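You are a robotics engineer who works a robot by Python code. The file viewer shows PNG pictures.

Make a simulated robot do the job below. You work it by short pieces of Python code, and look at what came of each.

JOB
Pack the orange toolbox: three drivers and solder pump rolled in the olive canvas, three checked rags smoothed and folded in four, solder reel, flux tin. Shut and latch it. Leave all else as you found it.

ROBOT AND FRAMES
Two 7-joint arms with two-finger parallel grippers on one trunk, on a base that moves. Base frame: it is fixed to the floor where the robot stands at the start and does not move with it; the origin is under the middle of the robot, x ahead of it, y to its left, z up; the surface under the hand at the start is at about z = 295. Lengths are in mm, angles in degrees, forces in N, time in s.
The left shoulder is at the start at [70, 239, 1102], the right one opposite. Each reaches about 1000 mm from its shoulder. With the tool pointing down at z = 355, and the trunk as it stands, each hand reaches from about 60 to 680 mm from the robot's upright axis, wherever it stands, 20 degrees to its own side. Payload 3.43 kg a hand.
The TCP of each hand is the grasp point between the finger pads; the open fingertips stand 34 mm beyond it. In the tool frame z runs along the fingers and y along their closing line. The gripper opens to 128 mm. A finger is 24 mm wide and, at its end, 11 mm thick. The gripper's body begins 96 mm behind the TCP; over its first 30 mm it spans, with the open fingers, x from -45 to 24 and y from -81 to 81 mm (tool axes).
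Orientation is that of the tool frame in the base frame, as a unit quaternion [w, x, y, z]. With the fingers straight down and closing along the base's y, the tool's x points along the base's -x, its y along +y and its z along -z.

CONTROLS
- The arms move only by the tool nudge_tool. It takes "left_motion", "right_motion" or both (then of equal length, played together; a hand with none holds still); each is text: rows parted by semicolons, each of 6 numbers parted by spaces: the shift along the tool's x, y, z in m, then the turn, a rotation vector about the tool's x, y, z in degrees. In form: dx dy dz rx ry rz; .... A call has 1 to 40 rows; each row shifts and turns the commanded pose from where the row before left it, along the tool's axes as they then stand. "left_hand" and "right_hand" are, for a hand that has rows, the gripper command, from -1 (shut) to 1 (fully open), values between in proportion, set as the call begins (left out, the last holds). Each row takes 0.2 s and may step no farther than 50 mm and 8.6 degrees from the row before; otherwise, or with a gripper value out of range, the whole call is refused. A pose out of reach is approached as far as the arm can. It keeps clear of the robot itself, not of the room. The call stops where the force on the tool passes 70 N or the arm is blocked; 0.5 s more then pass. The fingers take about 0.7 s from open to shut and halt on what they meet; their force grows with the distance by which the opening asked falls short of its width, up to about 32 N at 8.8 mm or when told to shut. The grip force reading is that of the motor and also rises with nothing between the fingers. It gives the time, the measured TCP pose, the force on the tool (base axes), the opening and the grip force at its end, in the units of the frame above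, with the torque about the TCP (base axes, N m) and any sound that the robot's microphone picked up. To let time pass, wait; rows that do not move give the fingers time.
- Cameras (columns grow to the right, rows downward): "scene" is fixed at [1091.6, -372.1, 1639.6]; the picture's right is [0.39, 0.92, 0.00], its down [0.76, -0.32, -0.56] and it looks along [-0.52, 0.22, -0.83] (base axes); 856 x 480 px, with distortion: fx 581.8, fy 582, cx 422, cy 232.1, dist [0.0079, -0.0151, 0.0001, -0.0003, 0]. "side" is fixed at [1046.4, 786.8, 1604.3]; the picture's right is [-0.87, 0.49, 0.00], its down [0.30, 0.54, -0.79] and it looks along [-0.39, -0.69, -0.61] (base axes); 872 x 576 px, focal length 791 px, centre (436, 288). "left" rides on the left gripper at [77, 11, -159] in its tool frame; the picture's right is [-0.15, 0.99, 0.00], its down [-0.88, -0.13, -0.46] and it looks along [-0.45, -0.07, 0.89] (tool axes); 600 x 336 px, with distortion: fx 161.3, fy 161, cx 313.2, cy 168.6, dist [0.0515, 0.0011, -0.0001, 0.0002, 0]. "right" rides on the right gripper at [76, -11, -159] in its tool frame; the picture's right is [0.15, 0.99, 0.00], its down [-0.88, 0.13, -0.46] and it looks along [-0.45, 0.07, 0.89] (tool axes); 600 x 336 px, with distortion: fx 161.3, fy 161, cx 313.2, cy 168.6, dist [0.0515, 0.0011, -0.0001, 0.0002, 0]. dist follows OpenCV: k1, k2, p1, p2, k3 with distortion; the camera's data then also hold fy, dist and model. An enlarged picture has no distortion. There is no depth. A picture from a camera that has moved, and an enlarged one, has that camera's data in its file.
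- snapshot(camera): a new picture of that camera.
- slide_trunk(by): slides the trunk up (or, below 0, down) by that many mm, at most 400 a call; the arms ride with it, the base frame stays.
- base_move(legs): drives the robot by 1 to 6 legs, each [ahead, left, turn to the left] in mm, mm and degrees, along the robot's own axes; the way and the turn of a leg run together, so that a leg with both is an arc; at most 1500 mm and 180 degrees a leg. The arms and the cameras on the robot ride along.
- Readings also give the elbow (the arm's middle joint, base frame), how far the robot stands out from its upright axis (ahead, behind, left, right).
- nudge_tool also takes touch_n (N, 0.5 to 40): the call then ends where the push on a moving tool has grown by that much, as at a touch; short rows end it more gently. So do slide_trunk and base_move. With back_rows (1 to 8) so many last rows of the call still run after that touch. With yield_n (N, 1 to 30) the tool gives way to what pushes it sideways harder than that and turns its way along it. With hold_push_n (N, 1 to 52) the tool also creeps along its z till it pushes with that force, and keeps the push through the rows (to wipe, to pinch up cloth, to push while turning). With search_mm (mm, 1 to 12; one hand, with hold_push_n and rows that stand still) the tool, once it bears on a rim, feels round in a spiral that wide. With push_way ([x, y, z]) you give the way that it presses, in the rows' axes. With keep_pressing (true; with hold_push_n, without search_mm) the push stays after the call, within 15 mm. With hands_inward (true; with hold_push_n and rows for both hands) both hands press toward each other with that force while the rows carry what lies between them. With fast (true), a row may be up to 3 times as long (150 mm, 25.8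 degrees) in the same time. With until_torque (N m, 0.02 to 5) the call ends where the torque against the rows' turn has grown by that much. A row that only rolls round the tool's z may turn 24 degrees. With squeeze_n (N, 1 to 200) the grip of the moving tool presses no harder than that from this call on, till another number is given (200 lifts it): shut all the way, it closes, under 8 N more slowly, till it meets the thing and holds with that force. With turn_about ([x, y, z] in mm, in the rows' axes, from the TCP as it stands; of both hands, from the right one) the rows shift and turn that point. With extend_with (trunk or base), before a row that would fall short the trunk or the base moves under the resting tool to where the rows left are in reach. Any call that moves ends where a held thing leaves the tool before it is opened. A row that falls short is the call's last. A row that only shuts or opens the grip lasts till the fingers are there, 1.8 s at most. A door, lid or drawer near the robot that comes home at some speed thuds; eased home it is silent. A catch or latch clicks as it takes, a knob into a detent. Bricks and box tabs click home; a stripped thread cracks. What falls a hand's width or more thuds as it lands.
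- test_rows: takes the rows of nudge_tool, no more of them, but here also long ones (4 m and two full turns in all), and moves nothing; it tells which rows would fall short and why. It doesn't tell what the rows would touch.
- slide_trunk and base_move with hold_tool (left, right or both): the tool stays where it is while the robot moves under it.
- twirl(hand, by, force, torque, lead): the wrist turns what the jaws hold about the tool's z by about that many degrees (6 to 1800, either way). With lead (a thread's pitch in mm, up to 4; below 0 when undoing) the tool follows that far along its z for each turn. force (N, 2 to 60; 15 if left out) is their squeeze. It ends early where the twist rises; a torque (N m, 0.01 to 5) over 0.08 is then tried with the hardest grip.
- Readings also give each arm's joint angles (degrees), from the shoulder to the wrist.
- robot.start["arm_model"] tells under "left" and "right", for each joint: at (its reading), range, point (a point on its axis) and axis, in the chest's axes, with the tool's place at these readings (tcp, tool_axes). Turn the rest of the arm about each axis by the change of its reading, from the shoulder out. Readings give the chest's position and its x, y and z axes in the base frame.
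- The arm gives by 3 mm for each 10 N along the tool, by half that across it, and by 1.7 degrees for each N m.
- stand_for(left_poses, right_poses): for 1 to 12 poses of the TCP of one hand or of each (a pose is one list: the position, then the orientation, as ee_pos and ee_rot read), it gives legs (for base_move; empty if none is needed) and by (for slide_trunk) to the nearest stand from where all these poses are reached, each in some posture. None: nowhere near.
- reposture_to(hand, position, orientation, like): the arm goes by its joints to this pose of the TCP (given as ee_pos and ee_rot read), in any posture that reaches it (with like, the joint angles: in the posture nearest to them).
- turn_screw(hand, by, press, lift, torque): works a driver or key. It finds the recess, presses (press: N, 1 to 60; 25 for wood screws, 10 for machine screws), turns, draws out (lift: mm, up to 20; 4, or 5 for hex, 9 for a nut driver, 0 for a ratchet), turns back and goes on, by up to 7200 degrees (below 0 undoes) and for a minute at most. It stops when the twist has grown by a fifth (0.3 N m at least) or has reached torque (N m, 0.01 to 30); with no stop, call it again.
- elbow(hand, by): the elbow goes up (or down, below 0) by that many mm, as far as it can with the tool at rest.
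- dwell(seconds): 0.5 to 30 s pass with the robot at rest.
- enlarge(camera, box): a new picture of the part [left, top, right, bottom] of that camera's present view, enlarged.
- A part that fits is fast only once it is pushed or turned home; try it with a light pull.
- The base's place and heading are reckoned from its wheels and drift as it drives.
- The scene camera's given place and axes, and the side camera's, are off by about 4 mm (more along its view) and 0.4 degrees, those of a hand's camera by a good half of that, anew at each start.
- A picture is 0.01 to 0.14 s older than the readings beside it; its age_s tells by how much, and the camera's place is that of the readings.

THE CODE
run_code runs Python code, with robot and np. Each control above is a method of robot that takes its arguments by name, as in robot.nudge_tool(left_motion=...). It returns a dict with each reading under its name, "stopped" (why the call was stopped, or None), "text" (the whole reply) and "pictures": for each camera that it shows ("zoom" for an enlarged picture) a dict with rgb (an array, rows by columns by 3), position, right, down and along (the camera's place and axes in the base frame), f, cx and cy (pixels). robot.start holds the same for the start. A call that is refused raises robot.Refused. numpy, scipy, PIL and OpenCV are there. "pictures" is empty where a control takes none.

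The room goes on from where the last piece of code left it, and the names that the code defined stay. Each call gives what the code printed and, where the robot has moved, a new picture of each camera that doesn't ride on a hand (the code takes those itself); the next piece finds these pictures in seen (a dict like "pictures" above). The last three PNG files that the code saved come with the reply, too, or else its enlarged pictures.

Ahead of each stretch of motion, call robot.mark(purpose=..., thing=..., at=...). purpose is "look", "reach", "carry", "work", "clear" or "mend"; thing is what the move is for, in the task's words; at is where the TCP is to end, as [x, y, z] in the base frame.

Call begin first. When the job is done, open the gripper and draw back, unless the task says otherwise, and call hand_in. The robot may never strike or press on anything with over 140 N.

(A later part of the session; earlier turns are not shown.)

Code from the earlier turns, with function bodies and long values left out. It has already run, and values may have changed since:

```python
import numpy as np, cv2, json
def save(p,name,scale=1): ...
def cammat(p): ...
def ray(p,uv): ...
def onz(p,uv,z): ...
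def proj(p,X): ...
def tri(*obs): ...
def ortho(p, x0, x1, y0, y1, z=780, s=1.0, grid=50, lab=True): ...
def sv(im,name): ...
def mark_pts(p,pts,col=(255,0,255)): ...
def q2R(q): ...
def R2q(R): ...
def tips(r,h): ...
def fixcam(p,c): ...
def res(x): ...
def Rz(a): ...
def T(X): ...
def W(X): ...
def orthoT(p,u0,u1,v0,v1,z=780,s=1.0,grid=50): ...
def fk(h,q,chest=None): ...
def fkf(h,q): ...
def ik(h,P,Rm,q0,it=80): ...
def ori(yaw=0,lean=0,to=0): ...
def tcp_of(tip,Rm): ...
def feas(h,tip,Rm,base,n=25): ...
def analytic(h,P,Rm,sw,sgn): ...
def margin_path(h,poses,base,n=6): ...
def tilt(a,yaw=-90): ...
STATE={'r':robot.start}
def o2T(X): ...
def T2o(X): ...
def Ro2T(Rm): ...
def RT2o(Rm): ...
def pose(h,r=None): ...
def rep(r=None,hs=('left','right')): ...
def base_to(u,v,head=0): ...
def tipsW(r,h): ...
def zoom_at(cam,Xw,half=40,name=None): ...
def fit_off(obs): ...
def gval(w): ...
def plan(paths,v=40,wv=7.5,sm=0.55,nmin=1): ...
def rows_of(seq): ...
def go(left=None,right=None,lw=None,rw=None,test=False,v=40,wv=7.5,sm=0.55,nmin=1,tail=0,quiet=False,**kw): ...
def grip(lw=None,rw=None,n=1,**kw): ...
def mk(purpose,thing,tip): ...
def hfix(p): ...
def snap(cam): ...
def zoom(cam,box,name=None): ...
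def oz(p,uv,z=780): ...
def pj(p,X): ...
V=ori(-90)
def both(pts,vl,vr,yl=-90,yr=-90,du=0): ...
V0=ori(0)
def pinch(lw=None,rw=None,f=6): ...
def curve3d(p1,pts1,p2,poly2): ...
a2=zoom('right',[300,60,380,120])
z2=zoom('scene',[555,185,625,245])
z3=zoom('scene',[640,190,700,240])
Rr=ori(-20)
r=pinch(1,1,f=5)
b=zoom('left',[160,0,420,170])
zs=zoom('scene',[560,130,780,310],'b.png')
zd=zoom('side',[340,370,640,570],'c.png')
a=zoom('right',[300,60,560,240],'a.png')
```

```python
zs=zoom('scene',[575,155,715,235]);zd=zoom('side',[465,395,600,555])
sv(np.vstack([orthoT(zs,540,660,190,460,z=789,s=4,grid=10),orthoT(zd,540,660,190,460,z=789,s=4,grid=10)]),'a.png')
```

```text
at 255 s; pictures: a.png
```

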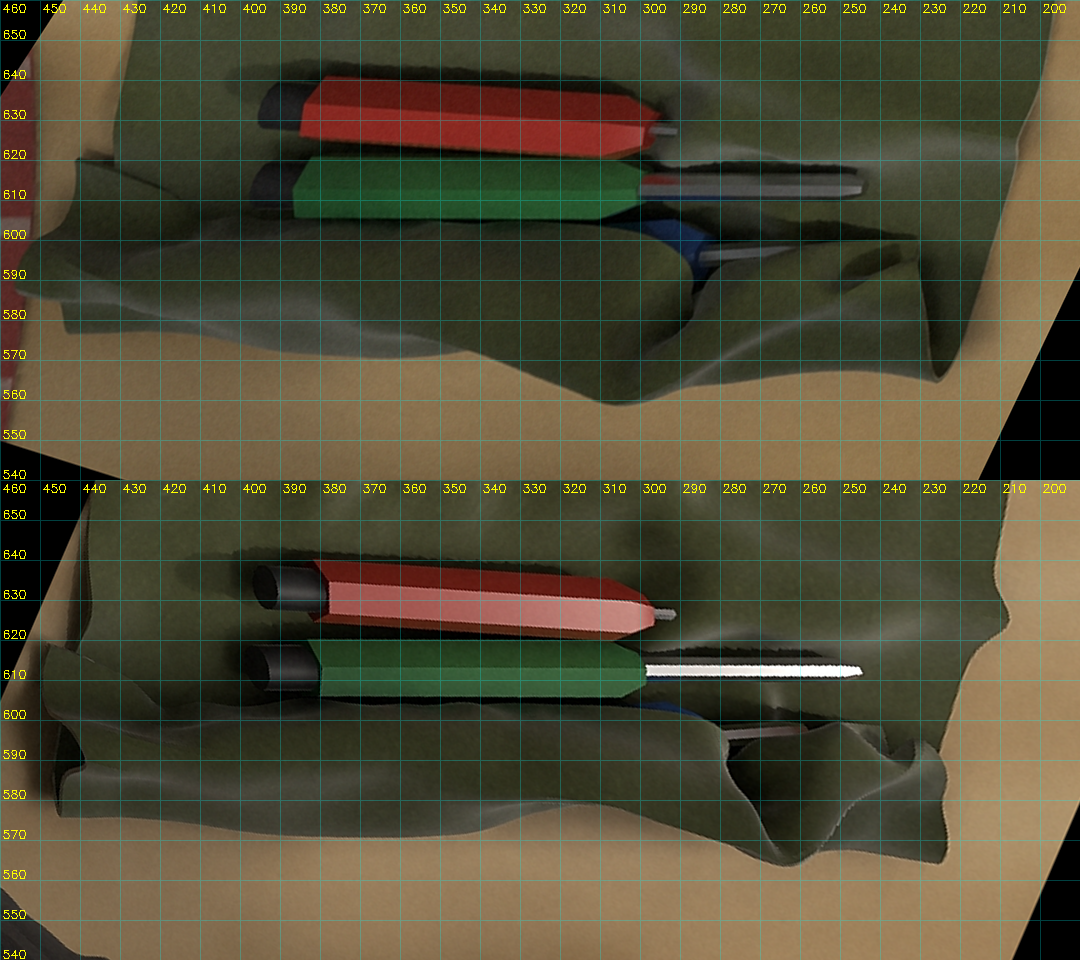

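```python
mk('mend','red driver',(635,398,784))
Rpin=ori(0,8,270)
go(left=[((630,430,840),ori(-70)),((635,399,812),V,20),((635,399,802),V,10)],right=[((610,200,840),Rpin),((622,224,800),Rpin,20),((622,224,785),Rpin,10)],lw=21,rw=4)
go(left=[((635,399,783.5),V)],v=5,sm=0,touch_n=6)
r=grip(lw=0,n=2)
STATE['r']=robot.nudge_tool(right_motion='0 0 0 0 0 0;0 0 0 0 0 0',hold_push_n=10,keep_pressing=True);rep()
zs=zoom('scene',[575,155,715,235],'b.png');b=zoom('left',[240,90,380,200],'a.png')
```

```text
["left joints allow a turn about the tool's z of: [160.0, -180.0]", "right joints allow a turn about the tool's z of: [270.0, -70.0]"]
t 258.6 stopped None
  left tip [634.7 398.9 802.2] z [-0.01, -0.0, -1.0] w 21.0 gf 0.1 F [-0.4  1.   0.6] q [92, 27, -97, 109, 90, -84, -9] elb [ 546.  726. 1110.]
  right tip [621.6 224.1 784.7] z [-0.01, 0.14, -0.99] w 4.4 gf 0.1 F [-1.4  2.2  0.1] q [95, 33, -105, 114, -89, 70, -101] elb [ 528. -130. 1129.]
["left joints allow a turn about the tool's z of: [160.0, -180.0]", "stopped in row 4 (left hand): the force on the tool changed by as much as was asked; the commanded pose now lies on the row's line, as far along as the tool got"]
t 260.2 stopped stopped in row 4 (left hand): the force on the tool changed by as much as was asked; the commanded pose now lies on the row's line, as far along as the tool got
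  left tip [635.  398.8 792. ] z [-0.0, 0.0, -1.0] w 21.0 gf 0.1 F [-0.   0.1  1.6] q [91, 27, -97, 108, 89, -84, -9] elb [ 547.  723. 1104.]
["left joints allow a turn about the tool's z of: [160.0, -180.0]"]
t 261.0 stopped None
  left tip [634.8 398.9 791.9] z [0.0, 0.0, -1.0] w 0.0 gf 24.3 F [-0.1  0.1  1.6] q [91, 27, -97, 109, 88, -83, -9] elb [ 547.  725. 1104.]
t 262.2 stopped None
  left tip [634.4 399.2 791.9] z [0.0, 0.0, -1.0] w 0.0 gf 24.3 F [0.1 0.3 1.9] q [91, 27, -97, 108, 88, -83, -9] elb [ 547.  725. 1104.]
  right tip [621.8 226.6 782.8] z [0.0, 0.14, -0.99] w 3.6 gf 0.0 F [-2.8  2.5 12.1] q [95, 33, -105, 113, -90, 70, -100] elb [ 530. -128. 1127.]
at 262 s; pictures: scene, side, b.png, a.png
```

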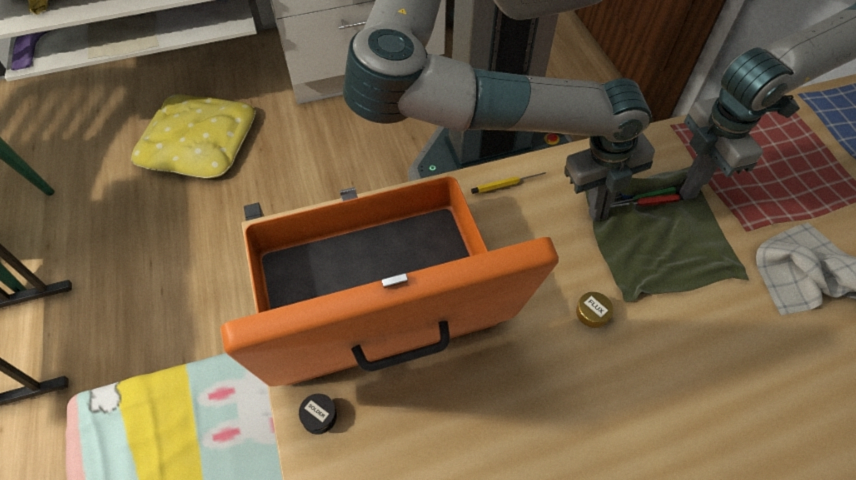

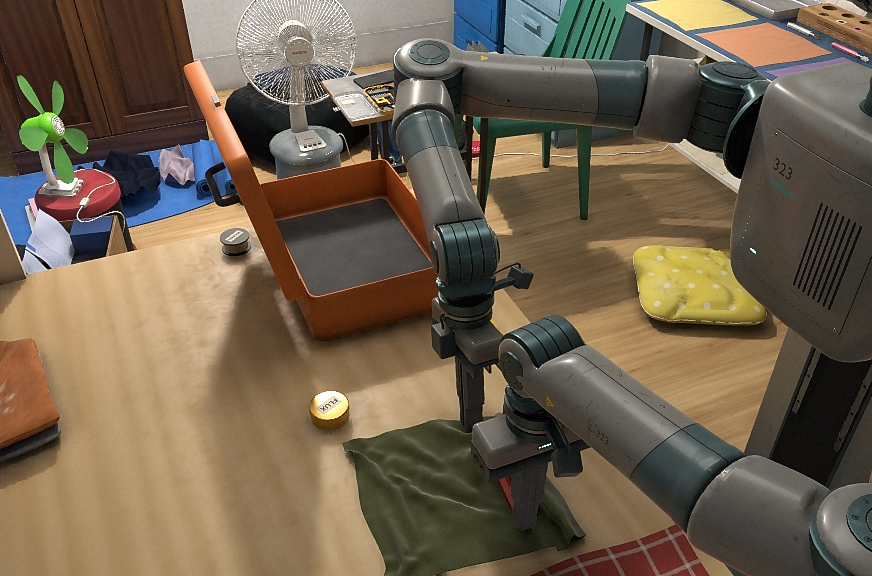

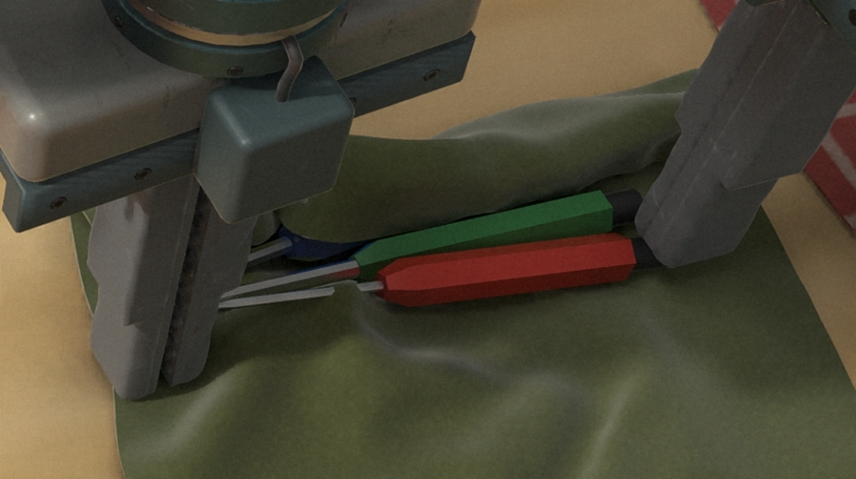

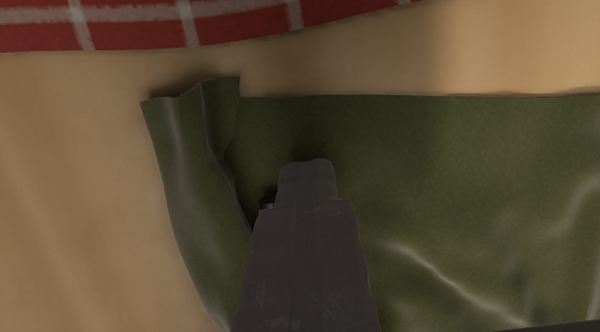

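```python
zd=zoom('side',[465,395,600,555])
sv(orthoT(zs,580,670,220,420,z=788.5,s=5,grid=10),'a.png');z2=zoom('scene',[605,190,650,218],'b.png')
```

```text
at 262 s; pictures: a.png, b.png
```

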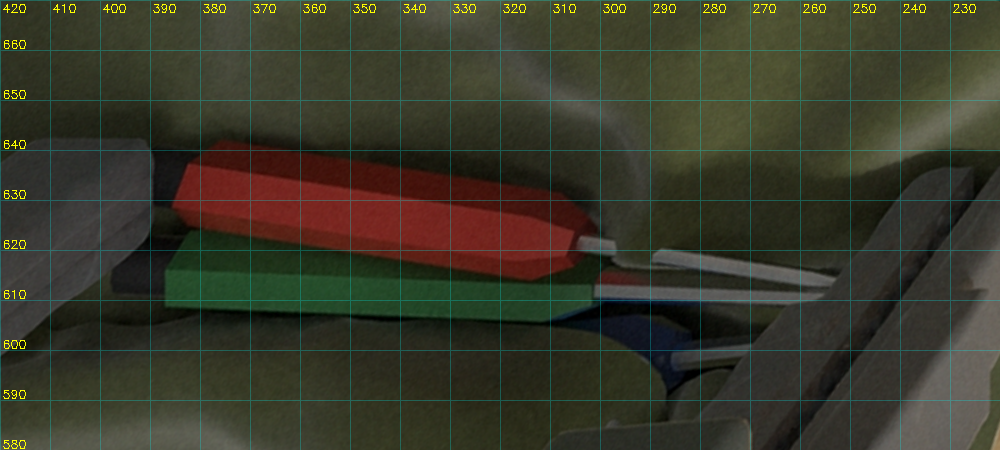

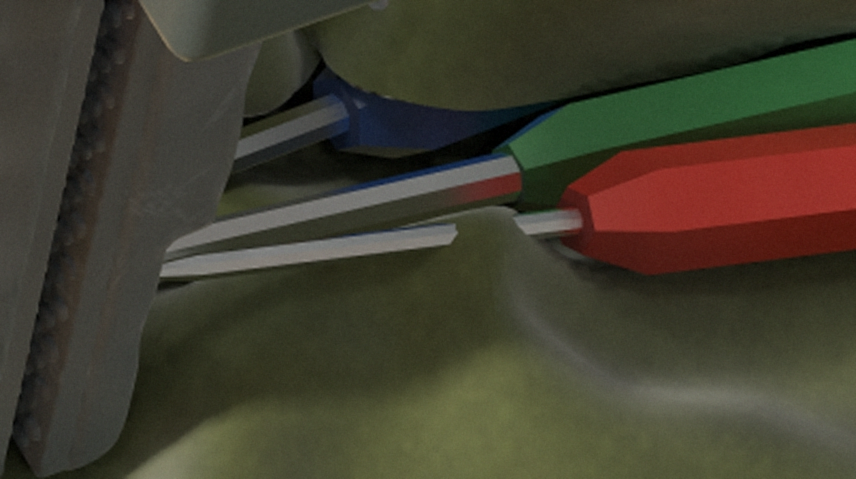

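```python
go(left=[((634,397,791.5),V,4),((658,397,791),V,5)],sm=0.2,quiet=True)
go(left=[((655,392,812),V)],v=12,sm=0.2,lw=24)
zs=zoom('scene',[575,155,715,235],'b.png');zd=zoom('side',[465,395,600,555],'c.png')
sv(np.vstack([orthoT(zs,580,680,220,420,z=788.5,s=4,grid=10),orthoT(zd,580,680,220,420,z=788.5,s=4,grid=10)]),'a.png')
```

```text
["left joints allow a turn about the tool's z of: [150.0, -180.0]"]
["left joints allow a turn about the tool's z of: [160.0, -180.0]"]
t 265.4 stopped None
  left tip [654.5 391.9 811.9] z [0.0, 0.0, -1.0] w 23.9 gf 0.1 F [ 0.   0.5 -1.4] q [92, 26, -96, 104, 90, -85, -11] elb [ 551.  714. 1113.]
at 265 s; pictures: scene, side, b.png, c.png, a.png
```

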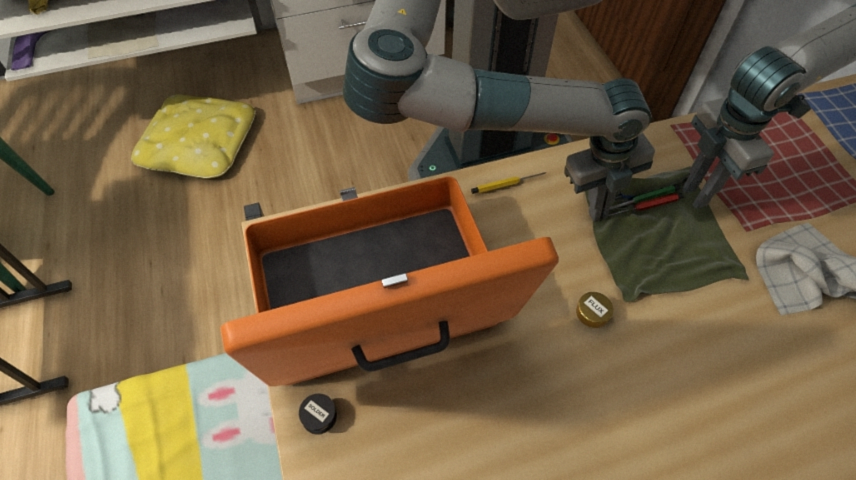

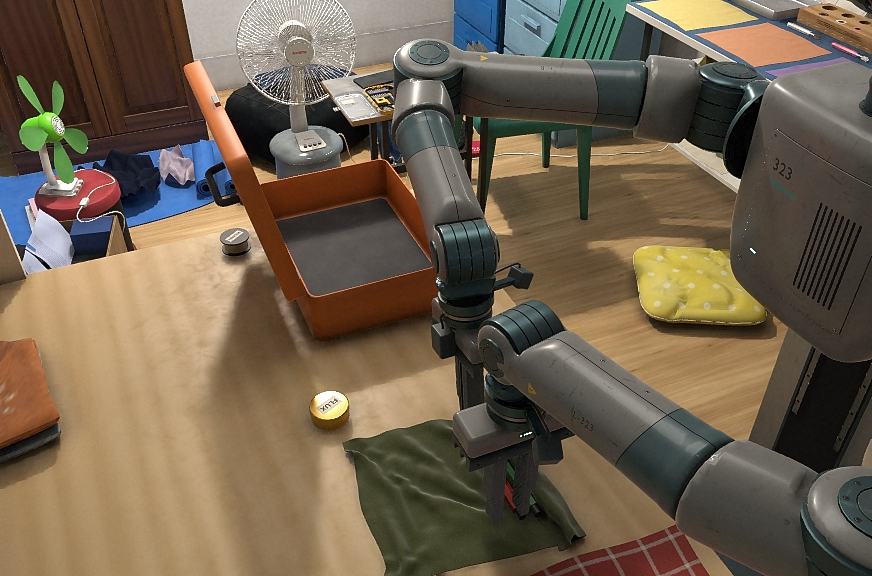

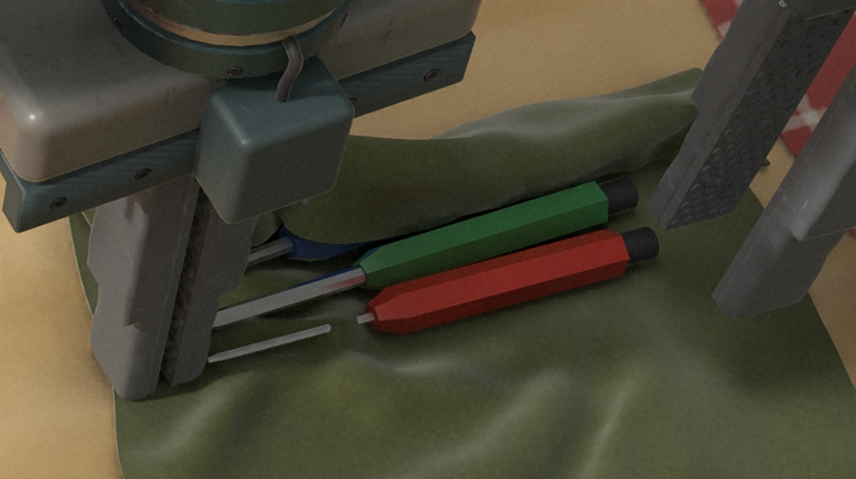

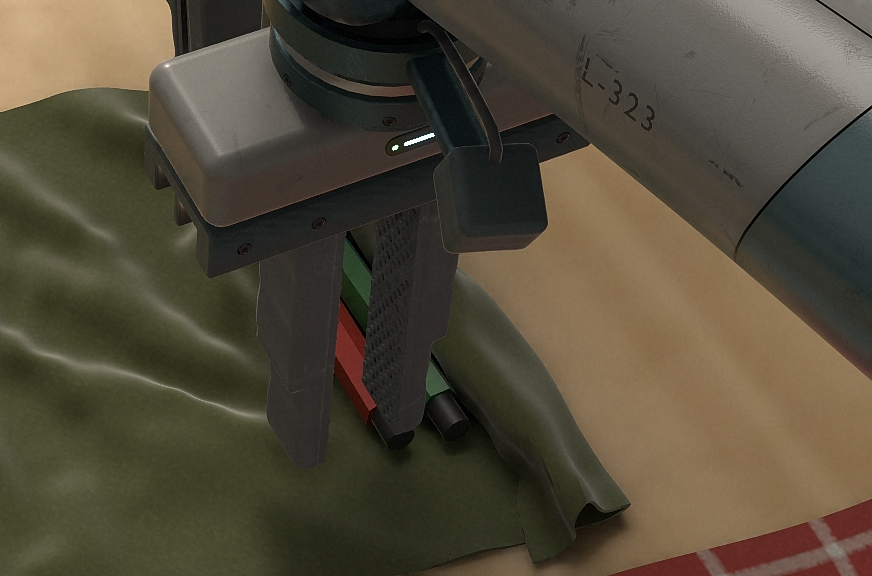

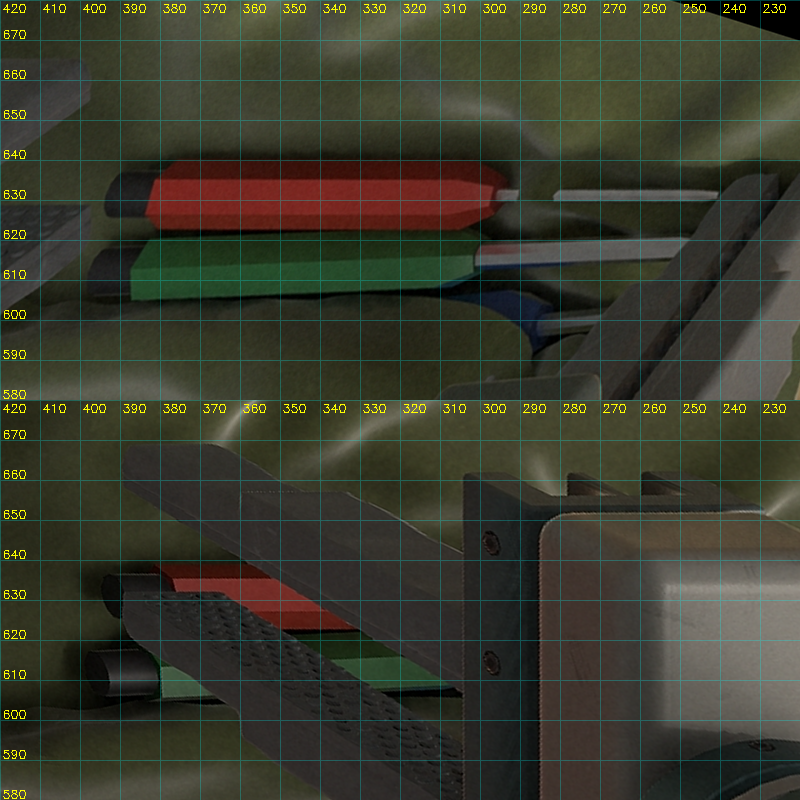

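```python
go(left=[((637,413,806),V,15),((636.8,414,784),V,10)],quiet=True,sm=0.3)
go(left=[((636.8,397,784),V)],v=4,sm=0,touch_n=4)
zs=zoom('scene',[620,165,720,220],'b.png');b=zoom('left',[260,110,360,190],'a.png')
```

```text
["left joints allow a turn about the tool's z of: [160.0, -180.0]"]
["left joints allow a turn about the tool's z of: [160.0, -180.0]", "stopped in row 5 (left hand): the force on the tool changed by as much as was asked; the commanded pose now lies on the row's line, as far along as the tool got"]
t 268.7 stopped stopped in row 5 (left hand): the force on the tool changed by as much as was asked; the commanded pose now lies on the row's line, as far along as the tool got
  left tip [636.3 399.5 784.2] z [0.0, 0.0, -1.0] w 23.9 gf 0.0 F [-0.2  1.7 -0.3] q [90, 27, -97, 108, 88, -83, -9] elb [ 547.  724. 1099.]
at 269 s; pictures: scene, side, b.png, a.png
```

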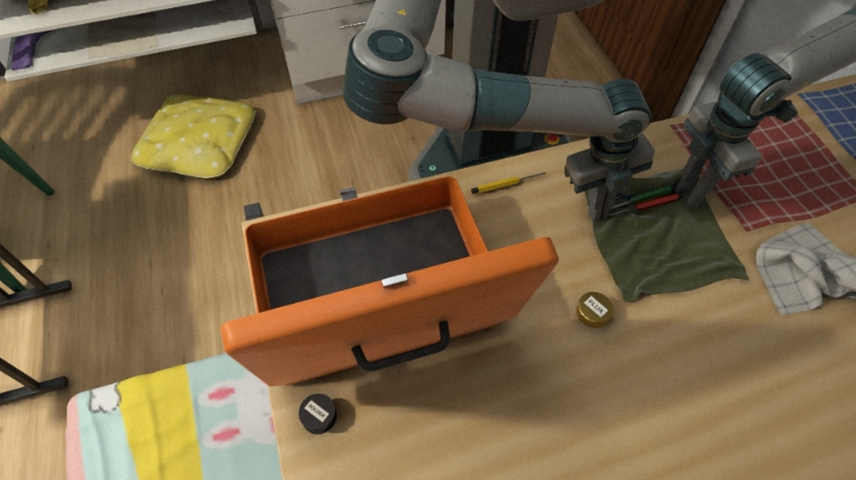

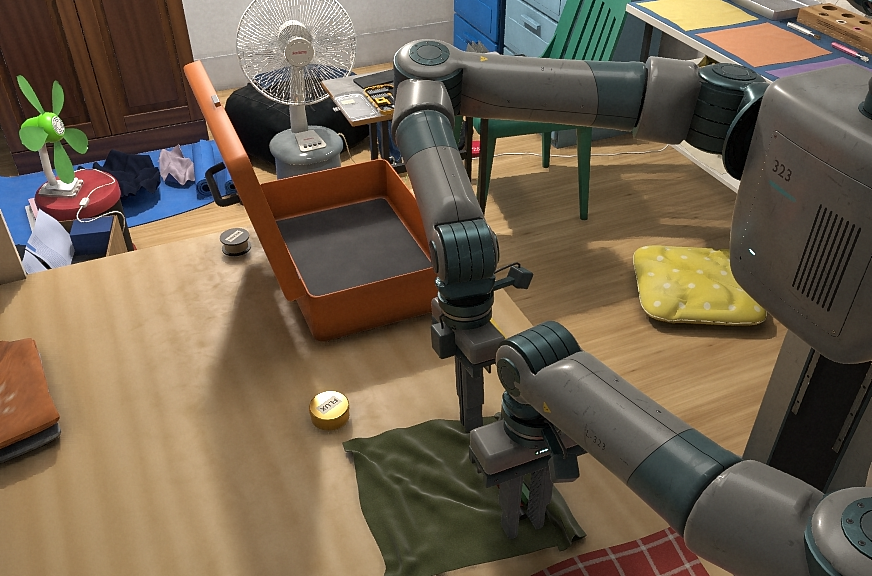

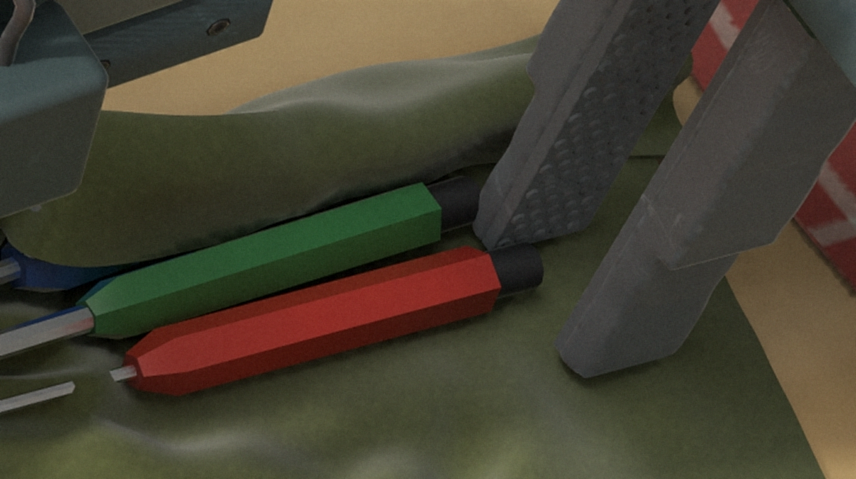

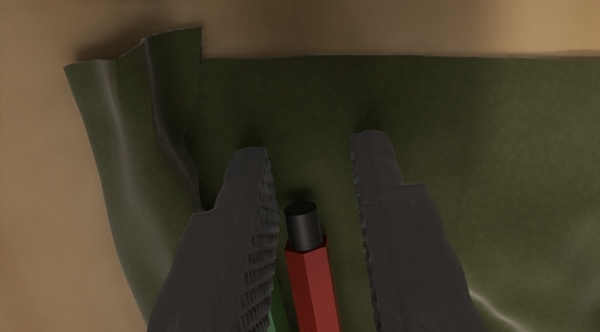

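```python
go(left=[((644,399.8,784),V,4),((644,396.3,784),V,3)],sm=0.15,quiet=True)
r=grip(lw=0,n=2)
if 7<r['left_gripper_width']<18:
    go(left=[((644,400,789),V,4),((648,450,794),V,6)],sm=0.2,touch_n=7)
zs=zoom('scene',[590,160,740,240],'b.png');b=zoom('left',[240,120,380,230],'a.png');rep()
```

```text
["left joints allow a turn about the tool's z of: [160.0, -180.0]"]
["left joints allow a turn about the tool's z of: [160.0, -180.0]"]
t 271.0 stopped None
  left tip [644.8 397.4 783.7] z [-0.0, 0.0, -1.0] w 9.2 gf 32.2 F [-0.3  5.6  1.6] q [90, 26, -97, 106, 88, -83, -10] elb [ 550.  719. 1098.]
["left joints allow a turn about the tool's z of: [150.0, -180.0]"]
t 274.3 stopped None
  left tip [647.8 448.  793.6] z [0.0, -0.01, -1.0] w 9.2 gf 32.2 F [ 0.3 -0.2 -0.1] q [91, 33, -96, 109, 88, -84, -14] elb [ 527.  765. 1101.]
t 274.3 stopped None
  left tip [647.8 448.  793.6] z [0.0, -0.01, -1.0] w 9.2 gf 32.2 F [ 0.3 -0.2 -0.1] q [91, 33, -96, 109, 88, -84, -14] elb [ 527.  765. 1101.]
  right tip [622.  225.9 782.8] z [0.0, 0.14, -0.99] w 3.8 gf 0.1 F [-2.6  1.5 11.3] q [95, 33, -105, 114, -90, 70, -100] elb [ 529. -129. 1126.]
at 274 s; pictures: scene, side, b.png, a.png
```

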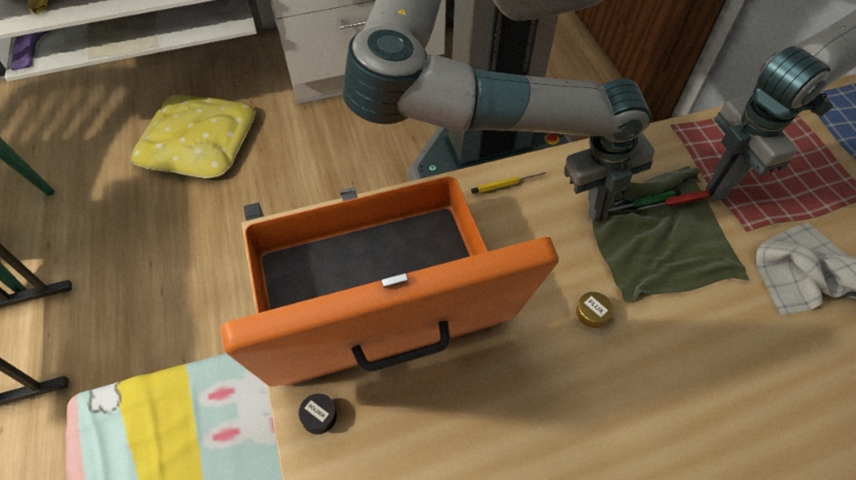

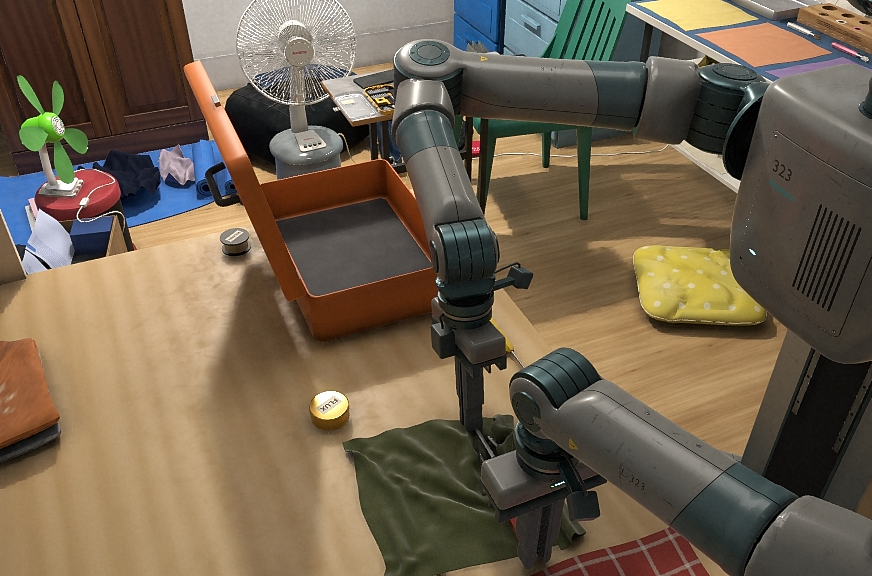

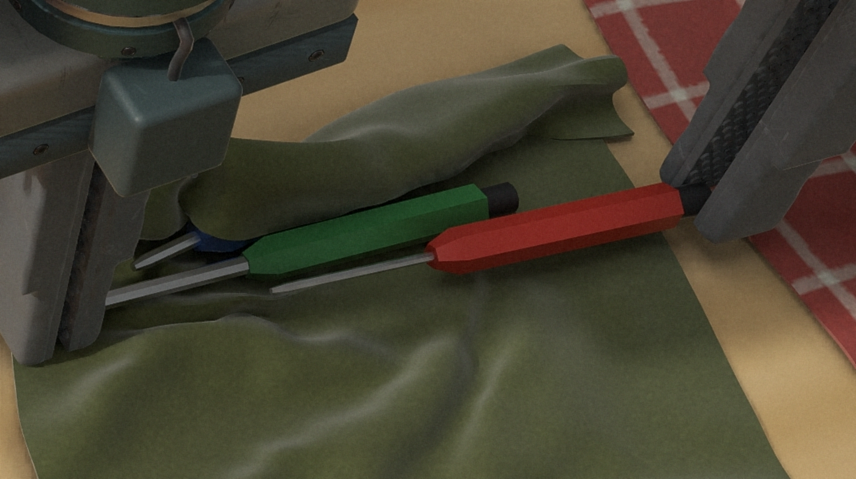

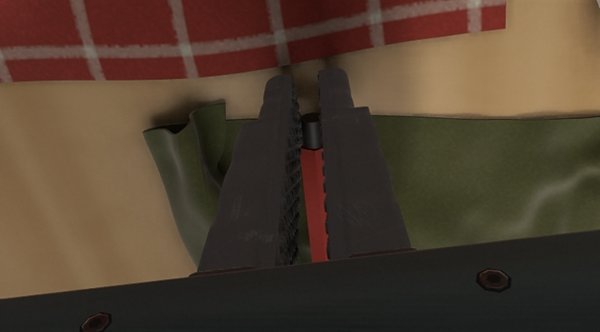

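```python
z2=zoom('scene',[615,190,675,228],'b.png');zd=zoom('side',[460,420,540,500],'c.png')
print('tip',oz(zs,(271,291),796),oz(zs,(271,291),790),'neck',oz(zs,(430,258),797),'cap',oz(zs,(700,200),798))
```

```text
tip [639.2 292.6 796. ] [635.7 296.5 790. ] neck [643.2 346.1 797. ] cap [649.  439.5 798. ]
at 274 s; pictures: b.png, c.png
```

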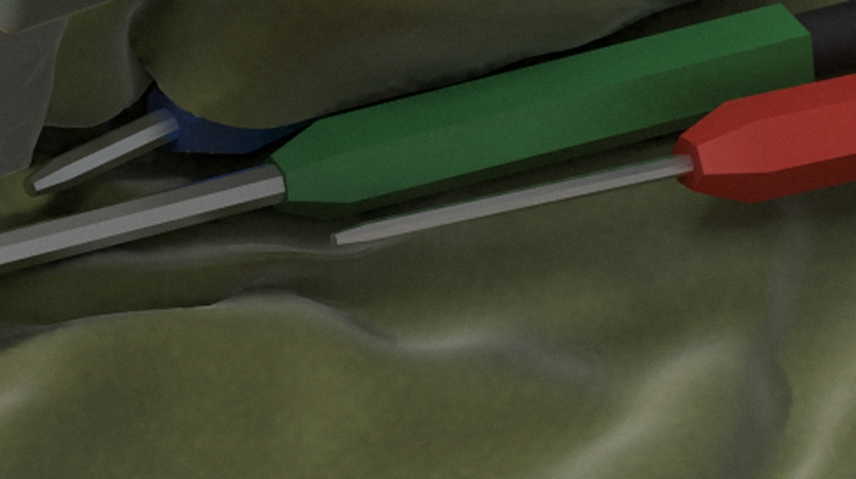

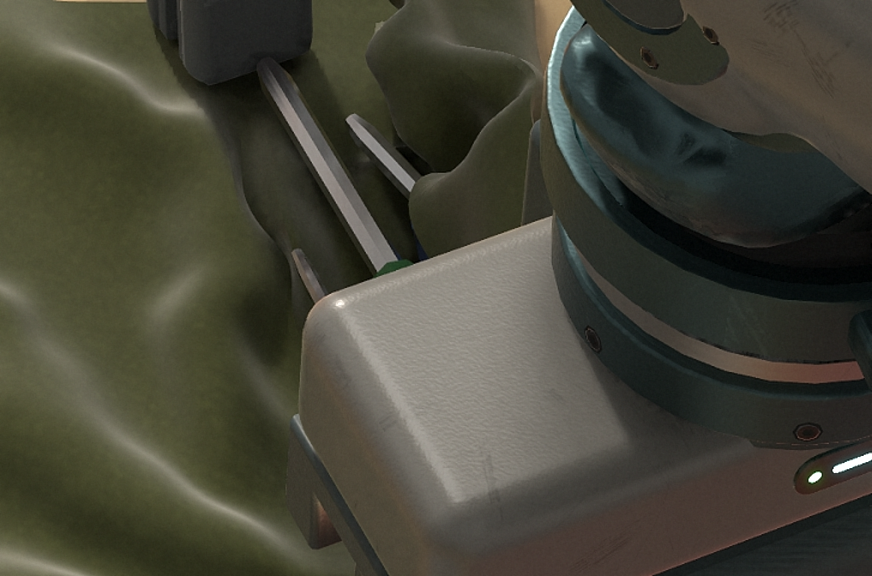

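```python
rep()
```

```text
t 274.3 stopped None
  left tip [647.8 448.  793.6] z [0.0, -0.01, -1.0] w 9.2 gf 32.2 F [ 0.3 -0.2 -0.1] q [91, 33, -96, 109, 88, -84, -14] elb [ 527.  765. 1101.]
  right tip [622.  225.9 782.8] z [0.0, 0.14, -0.99] w 3.8 gf 0.1 F [-2.6  1.5 11.3] q [95, 33, -105, 114, -90, 70, -100] elb [ 529. -129. 1126.]
at 274 s; pictures: none, as the robot has not moved
```

```python
ps=snap('scene');pd=snap('side')
c=pj(ps,np.array([[640,300,785]]))[0];print(c)
z1=zoom('scene',[c[0]-130,c[1]-90,c[0]+130,c[1]+90],'z1.png')
c=pj(pd,np.array([[640,300,785]]))[0];print(c)
z2=zoom('side',[c[0]-170,c[1]-120,c[0]+170,c[1]+120],'z2.png')
save(ps,'sc.png')
```

```text
[639.6 212. ]
[483.  466.4]
Traceback (most recent call last):
  File "code91", line 5, in <module>
    z2=zoom('side',[c[0]-170,c[1]-120,c[0]+170,c[1]+120],'z2.png')
  File "code15", line 73, in zoom
    r=robot.enlarge(camera=cam,box=[int(b) for b in box]); p=fixcam(r['pictures']['zoom'],COR[cam])
Refused: 586 is not a number from 0 to 576
at 274 s; pictures: z1.png
```

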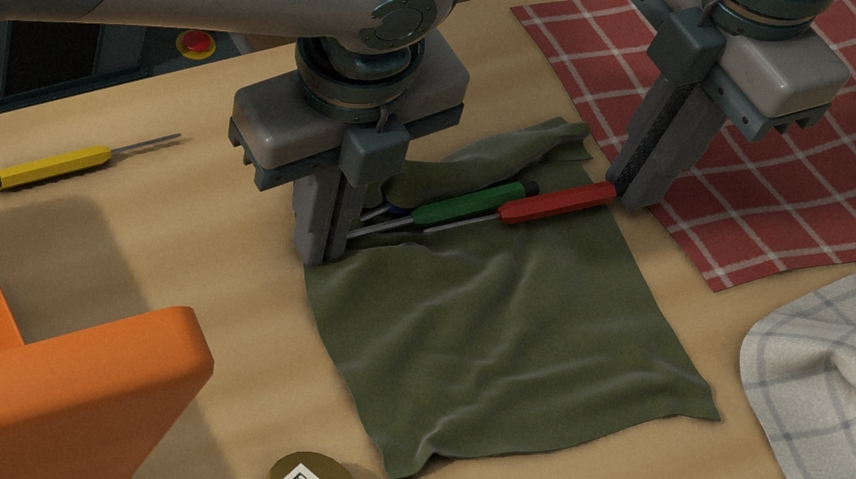

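```python
z2=zoom('side',[c[0]-170,336,c[0]+170,576],'z2.png')
save(ps,'sc.png')
pl=snap('left');pr=snap('right')
o=orthoT(z1,520,850,150,500,z=785,s=2.5,grid=50);sv(o,'o.png')
```

```text
at 274 s; pictures: z2.png, sc.png, o.png
```

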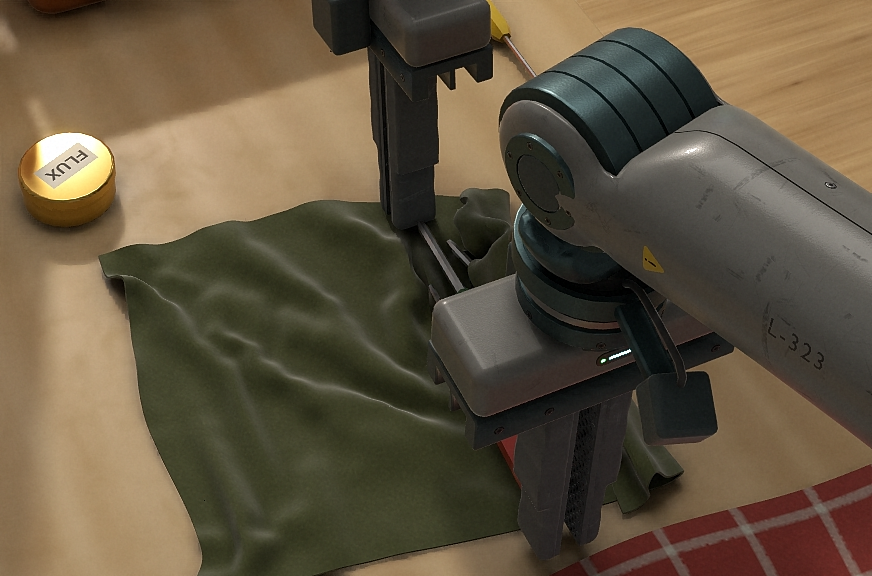

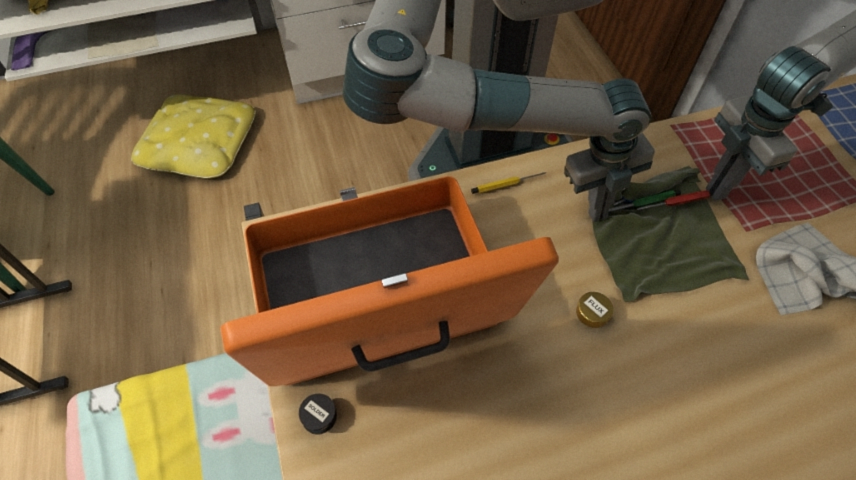

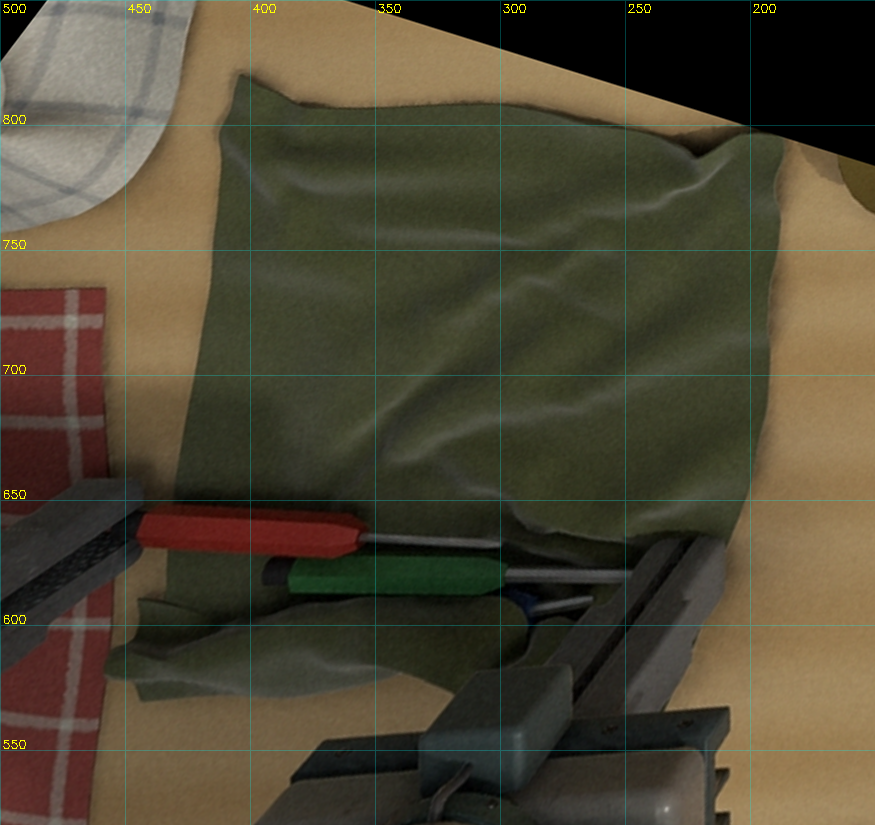

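```python
c=pj(pl,np.array([[625,340,785]]))[0];print(c)
zl=zoom('left',[c[0]-75,max(0,c[1]-60),c[0]+75,c[1]+60],'zl.png')
c=pj(pr,np.array([[625,330,785]]))[0];print(c)
zr=zoom('right',[c[0]-100,max(0,c[1]-110),c[0]+100,min(336,c[1]+70)],'zr.png')
c=pj(ps,np.array([[615,340,785]]))[0]
z1=zoom('scene',[c[0]-72,c[1]-40,c[0]+72,c[1]+40],'z1.png')
```

```text
[308.2 214.3]
[386.2 161.7]
at 274 s; pictures: zl.png, zr.png, z1.png
```

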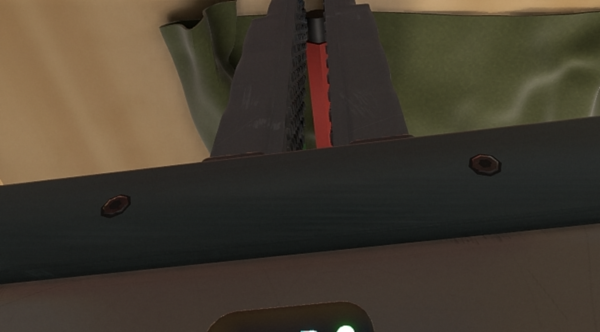

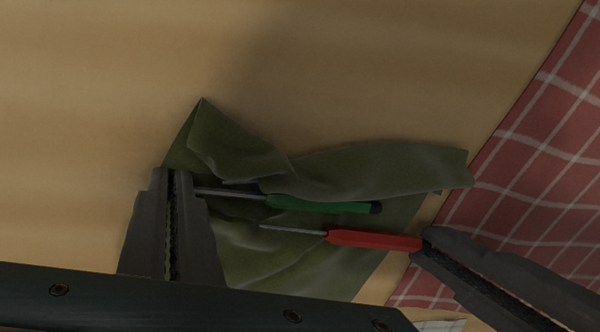

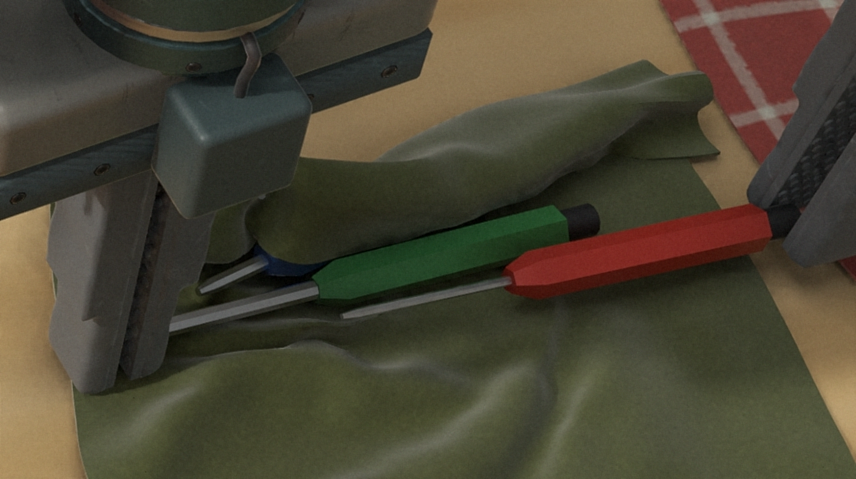

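```python
def tr(a,b,pa=None,pb=None):
    X,e=tri((pa or z1,a),(pb or zr,b))[:2];return T(X),np.round(e,1)
print('green cap',tr((597,218),(381,207)))
print('green neck',tr((319,291),(267,200)))
print('red tip',tr((342,316),(260,226)))
print('red neck',tr((508,281),(327,236)))
print('red cap start',tr((768,222),(422,245)))
print('flap left corner',tr((719,153),(441,194)))
print('pump tip',oz(z1,(201,290),789),oz(z1,(268,262),789))
```

```text
green cap (array([623.1, 393.3, 785.9]), array([0.3, 0.3]))
green neck (array([624.2, 295.4, 788.8]), array([0.1, 0.1]))
red tip (array([640.4, 290.9, 798.5]), array([0.2, 0.2]))
red neck (array([644.2, 344.9, 799.8]), array([0.2, 0.2]))
red cap start (array([647.4, 433.1, 799. ]), array([0.3, 0.3]))
flap left corner (array([609.2, 447.4, 781.2]), array([0.6, 0.6]))
pump tip [613.1 261.2 789. ] [609.6 285.9 789. ]
at 274 s; pictures: none, as the robot has not moved
```

```python
c=pj(ps,np.array([[505,100,788]]))[0]
zy=zoom('scene',[c[0]-54,c[1]-30,c[0]+54,c[1]+30],'zy.png')
sv(orthoT(zy,460,550,0,200,z=788,s=4,grid=20),'o.png')
V=ori(-90);V0=ori(0)
print(np.round(pose('left')[1],3))
```

```text
[[-0.  1.  0.]
 [ 1.  0. -0.]
 [-0.  0. -1.]]
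at 274 s; pictures: zy.png, o.png
```

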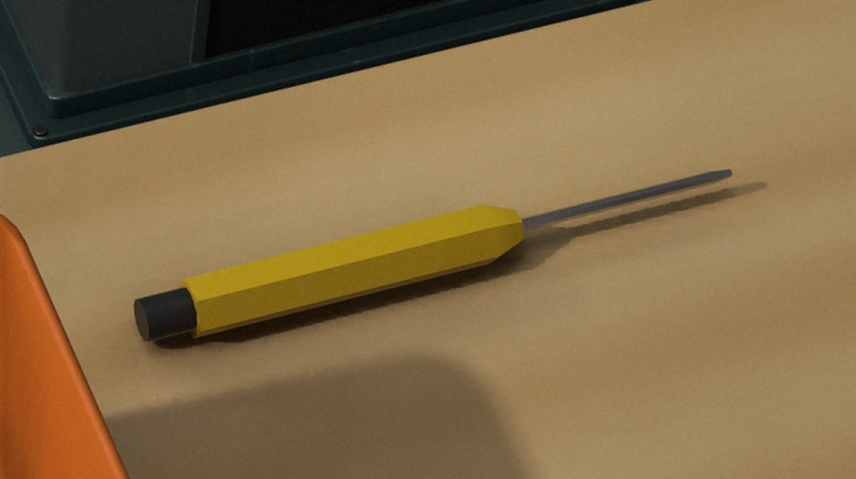

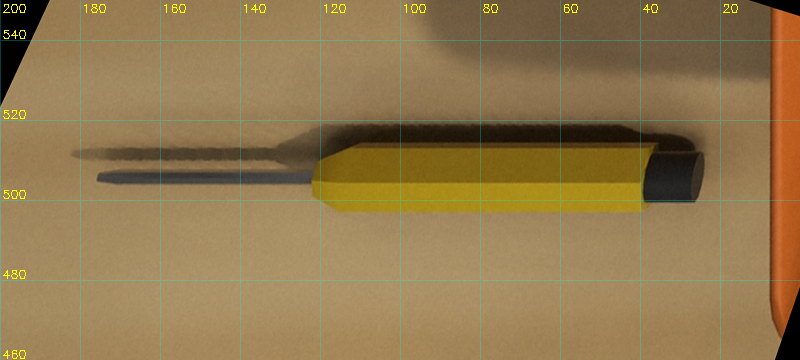

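```python
Vr=ori(-87.2)
Lp=[((645,430,793),ori(-88.5),15),((641,408,789),Vr,12),((640.5,408,784.3),Vr,5)]
Rp=[((615,212,815),ori(-10,4,270)),((520,45,835),ori(-85)),((506,26,812),V)]
go(left=Lp,right=Rp,test=True)
mk('carry','red driver',(640.5,408,784.3))
r=go(left=Lp,right=Rp,rw=26)
ps=snap('scene')
c=pj(ps,np.array([[615,340,785]]))[0]
z1=zoom('scene',[c[0]-90,c[1]-50,c[0]+90,c[1]+50],'z1.png')
pr=snap('right');c=pj(pr,np.array([[506,50,788]]))[0];print(c)
zr=zoom('right',[c[0]-80,max(0,c[1]-70),c[0]+80,c[1]+40],'zr.png')
```

```text
15 rows: every row is in reach
["left joints allow a turn about the tool's z of: [160.0, -180.0]", "right joints allow a turn about the tool's z of: [180.0, -150.0]"]
t 277.8 stopped None
  left tip [640.8 407.3 784.1] z [-0.0, 0.0, -1.0] w 9.2 gf 31.6 F [ 0.3 -0.1 -0.1] q [90, 28, -97, 108, 88, -83, -8] elb [ 544.  730. 1097.]
  right tip [505.5  24.6 807.7] z [-0.01, -0.0, -1.0] w 25.8 gf 0.0 F [-0.5  1.1  1. ] q [104, 61, -112, 136, -92, 79, -16] elb [ 382. -284. 1145.]
[316.1 130.2]
at 278 s; pictures: scene, side, z1.png, zr.png
```

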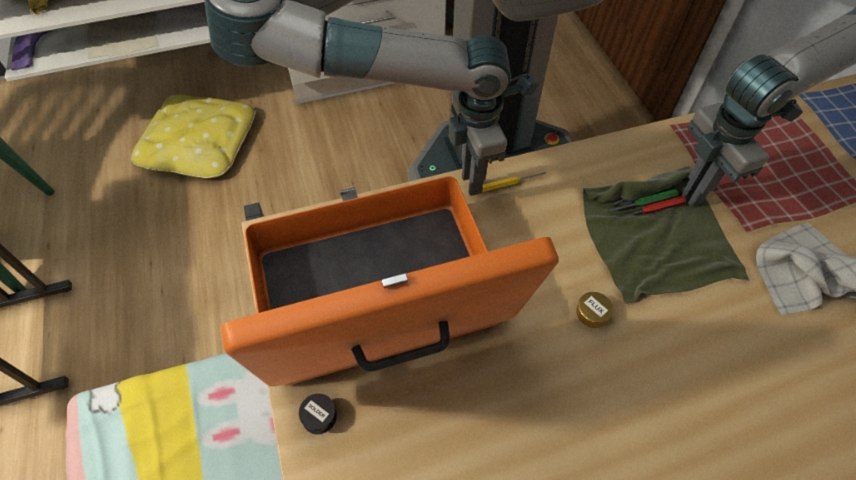

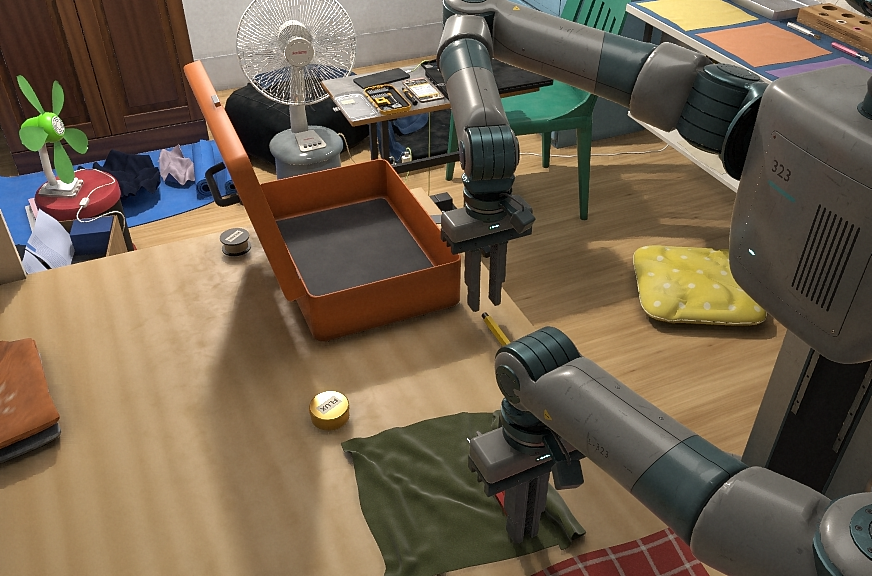

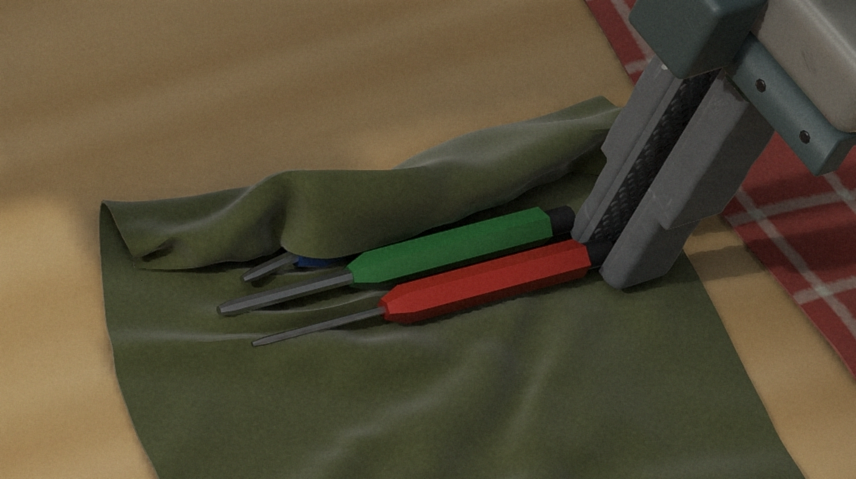

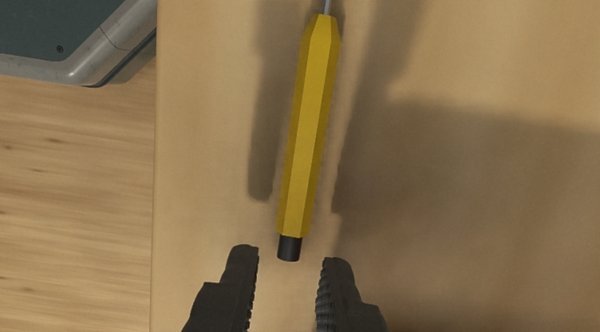

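```python
print(tr((143,318),(288,256),zy,zr),tr((731,173),(327,0),zy,zr), oz(zr,(324,15),788), oz(zr,(291,235),788))
mk('reach','yellow driver',(506,25.5,781.5))
p0=pose('left')[0]
Lp=[(p0+[0,0,0.2],Vr,0.2),((641,418,800),Vr,10),((641,450,835),V,20)]
Rp=[((506,25.5,798),V,6),((506,25.5,787),V,6),((506,25.5,781.6),V,3)]
r=go(left=Lp,right=Rp,lw=17,rw=26)
r=grip(rw=0,n=2)
ps=snap('scene')
c=pj(ps,np.array([[615,340,785]]))[0]
z1=zoom('scene',[c[0]-90,c[1]-50,c[0]+90,c[1]+50],'z1.png')
sv(orthoT(z1,540,720,180,480,z=788,s=3,grid=20),'o.png')
```

```text
(array([503.6,  27.3, 785.4]), array([0.2, 0.2])) (array([513. , 143.9, 809. ]), array([22.3, 22.3])) [503.3 121.8 788. ] [503.6  38.2 788. ]
["left joints allow a turn about the tool's z of: [150.0, -180.0]", "right joints allow a turn about the tool's z of: [180.0, -150.0]"]
t 280.0 stopped None
  left tip [640.9 450.3 834.6] z [0.0, -0.01, -1.0] w 17.2 gf 0.2 F [ 0.5 -0.9 -0.1] q [94, 34, -94, 111, 92, -86, -14] elb [ 523.  771. 1123.]
  right tip [505.9  25.9 781.3] z [-0.0, 0.01, -1.0] w 25.8 gf 0.1 F [-0.8  0.3  0.1] q [101, 61, -113, 136, -96, 77, -15] elb [ 386. -282. 1131.]
["right joints allow a turn about the tool's z of: [180.0, -150.0]"]
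t 280.7 stopped None
  right tip [505.8  25.6 781.1] z [-0.0, 0.01, -1.0] w 9.2 gf 31.7 F [-0.8  0.4  0.3] q [101, 61, -113, 136, -96, 77, -15] elb [ 385. -283. 1131.]
at 281 s; pictures: scene, side, z1.png, o.png
```

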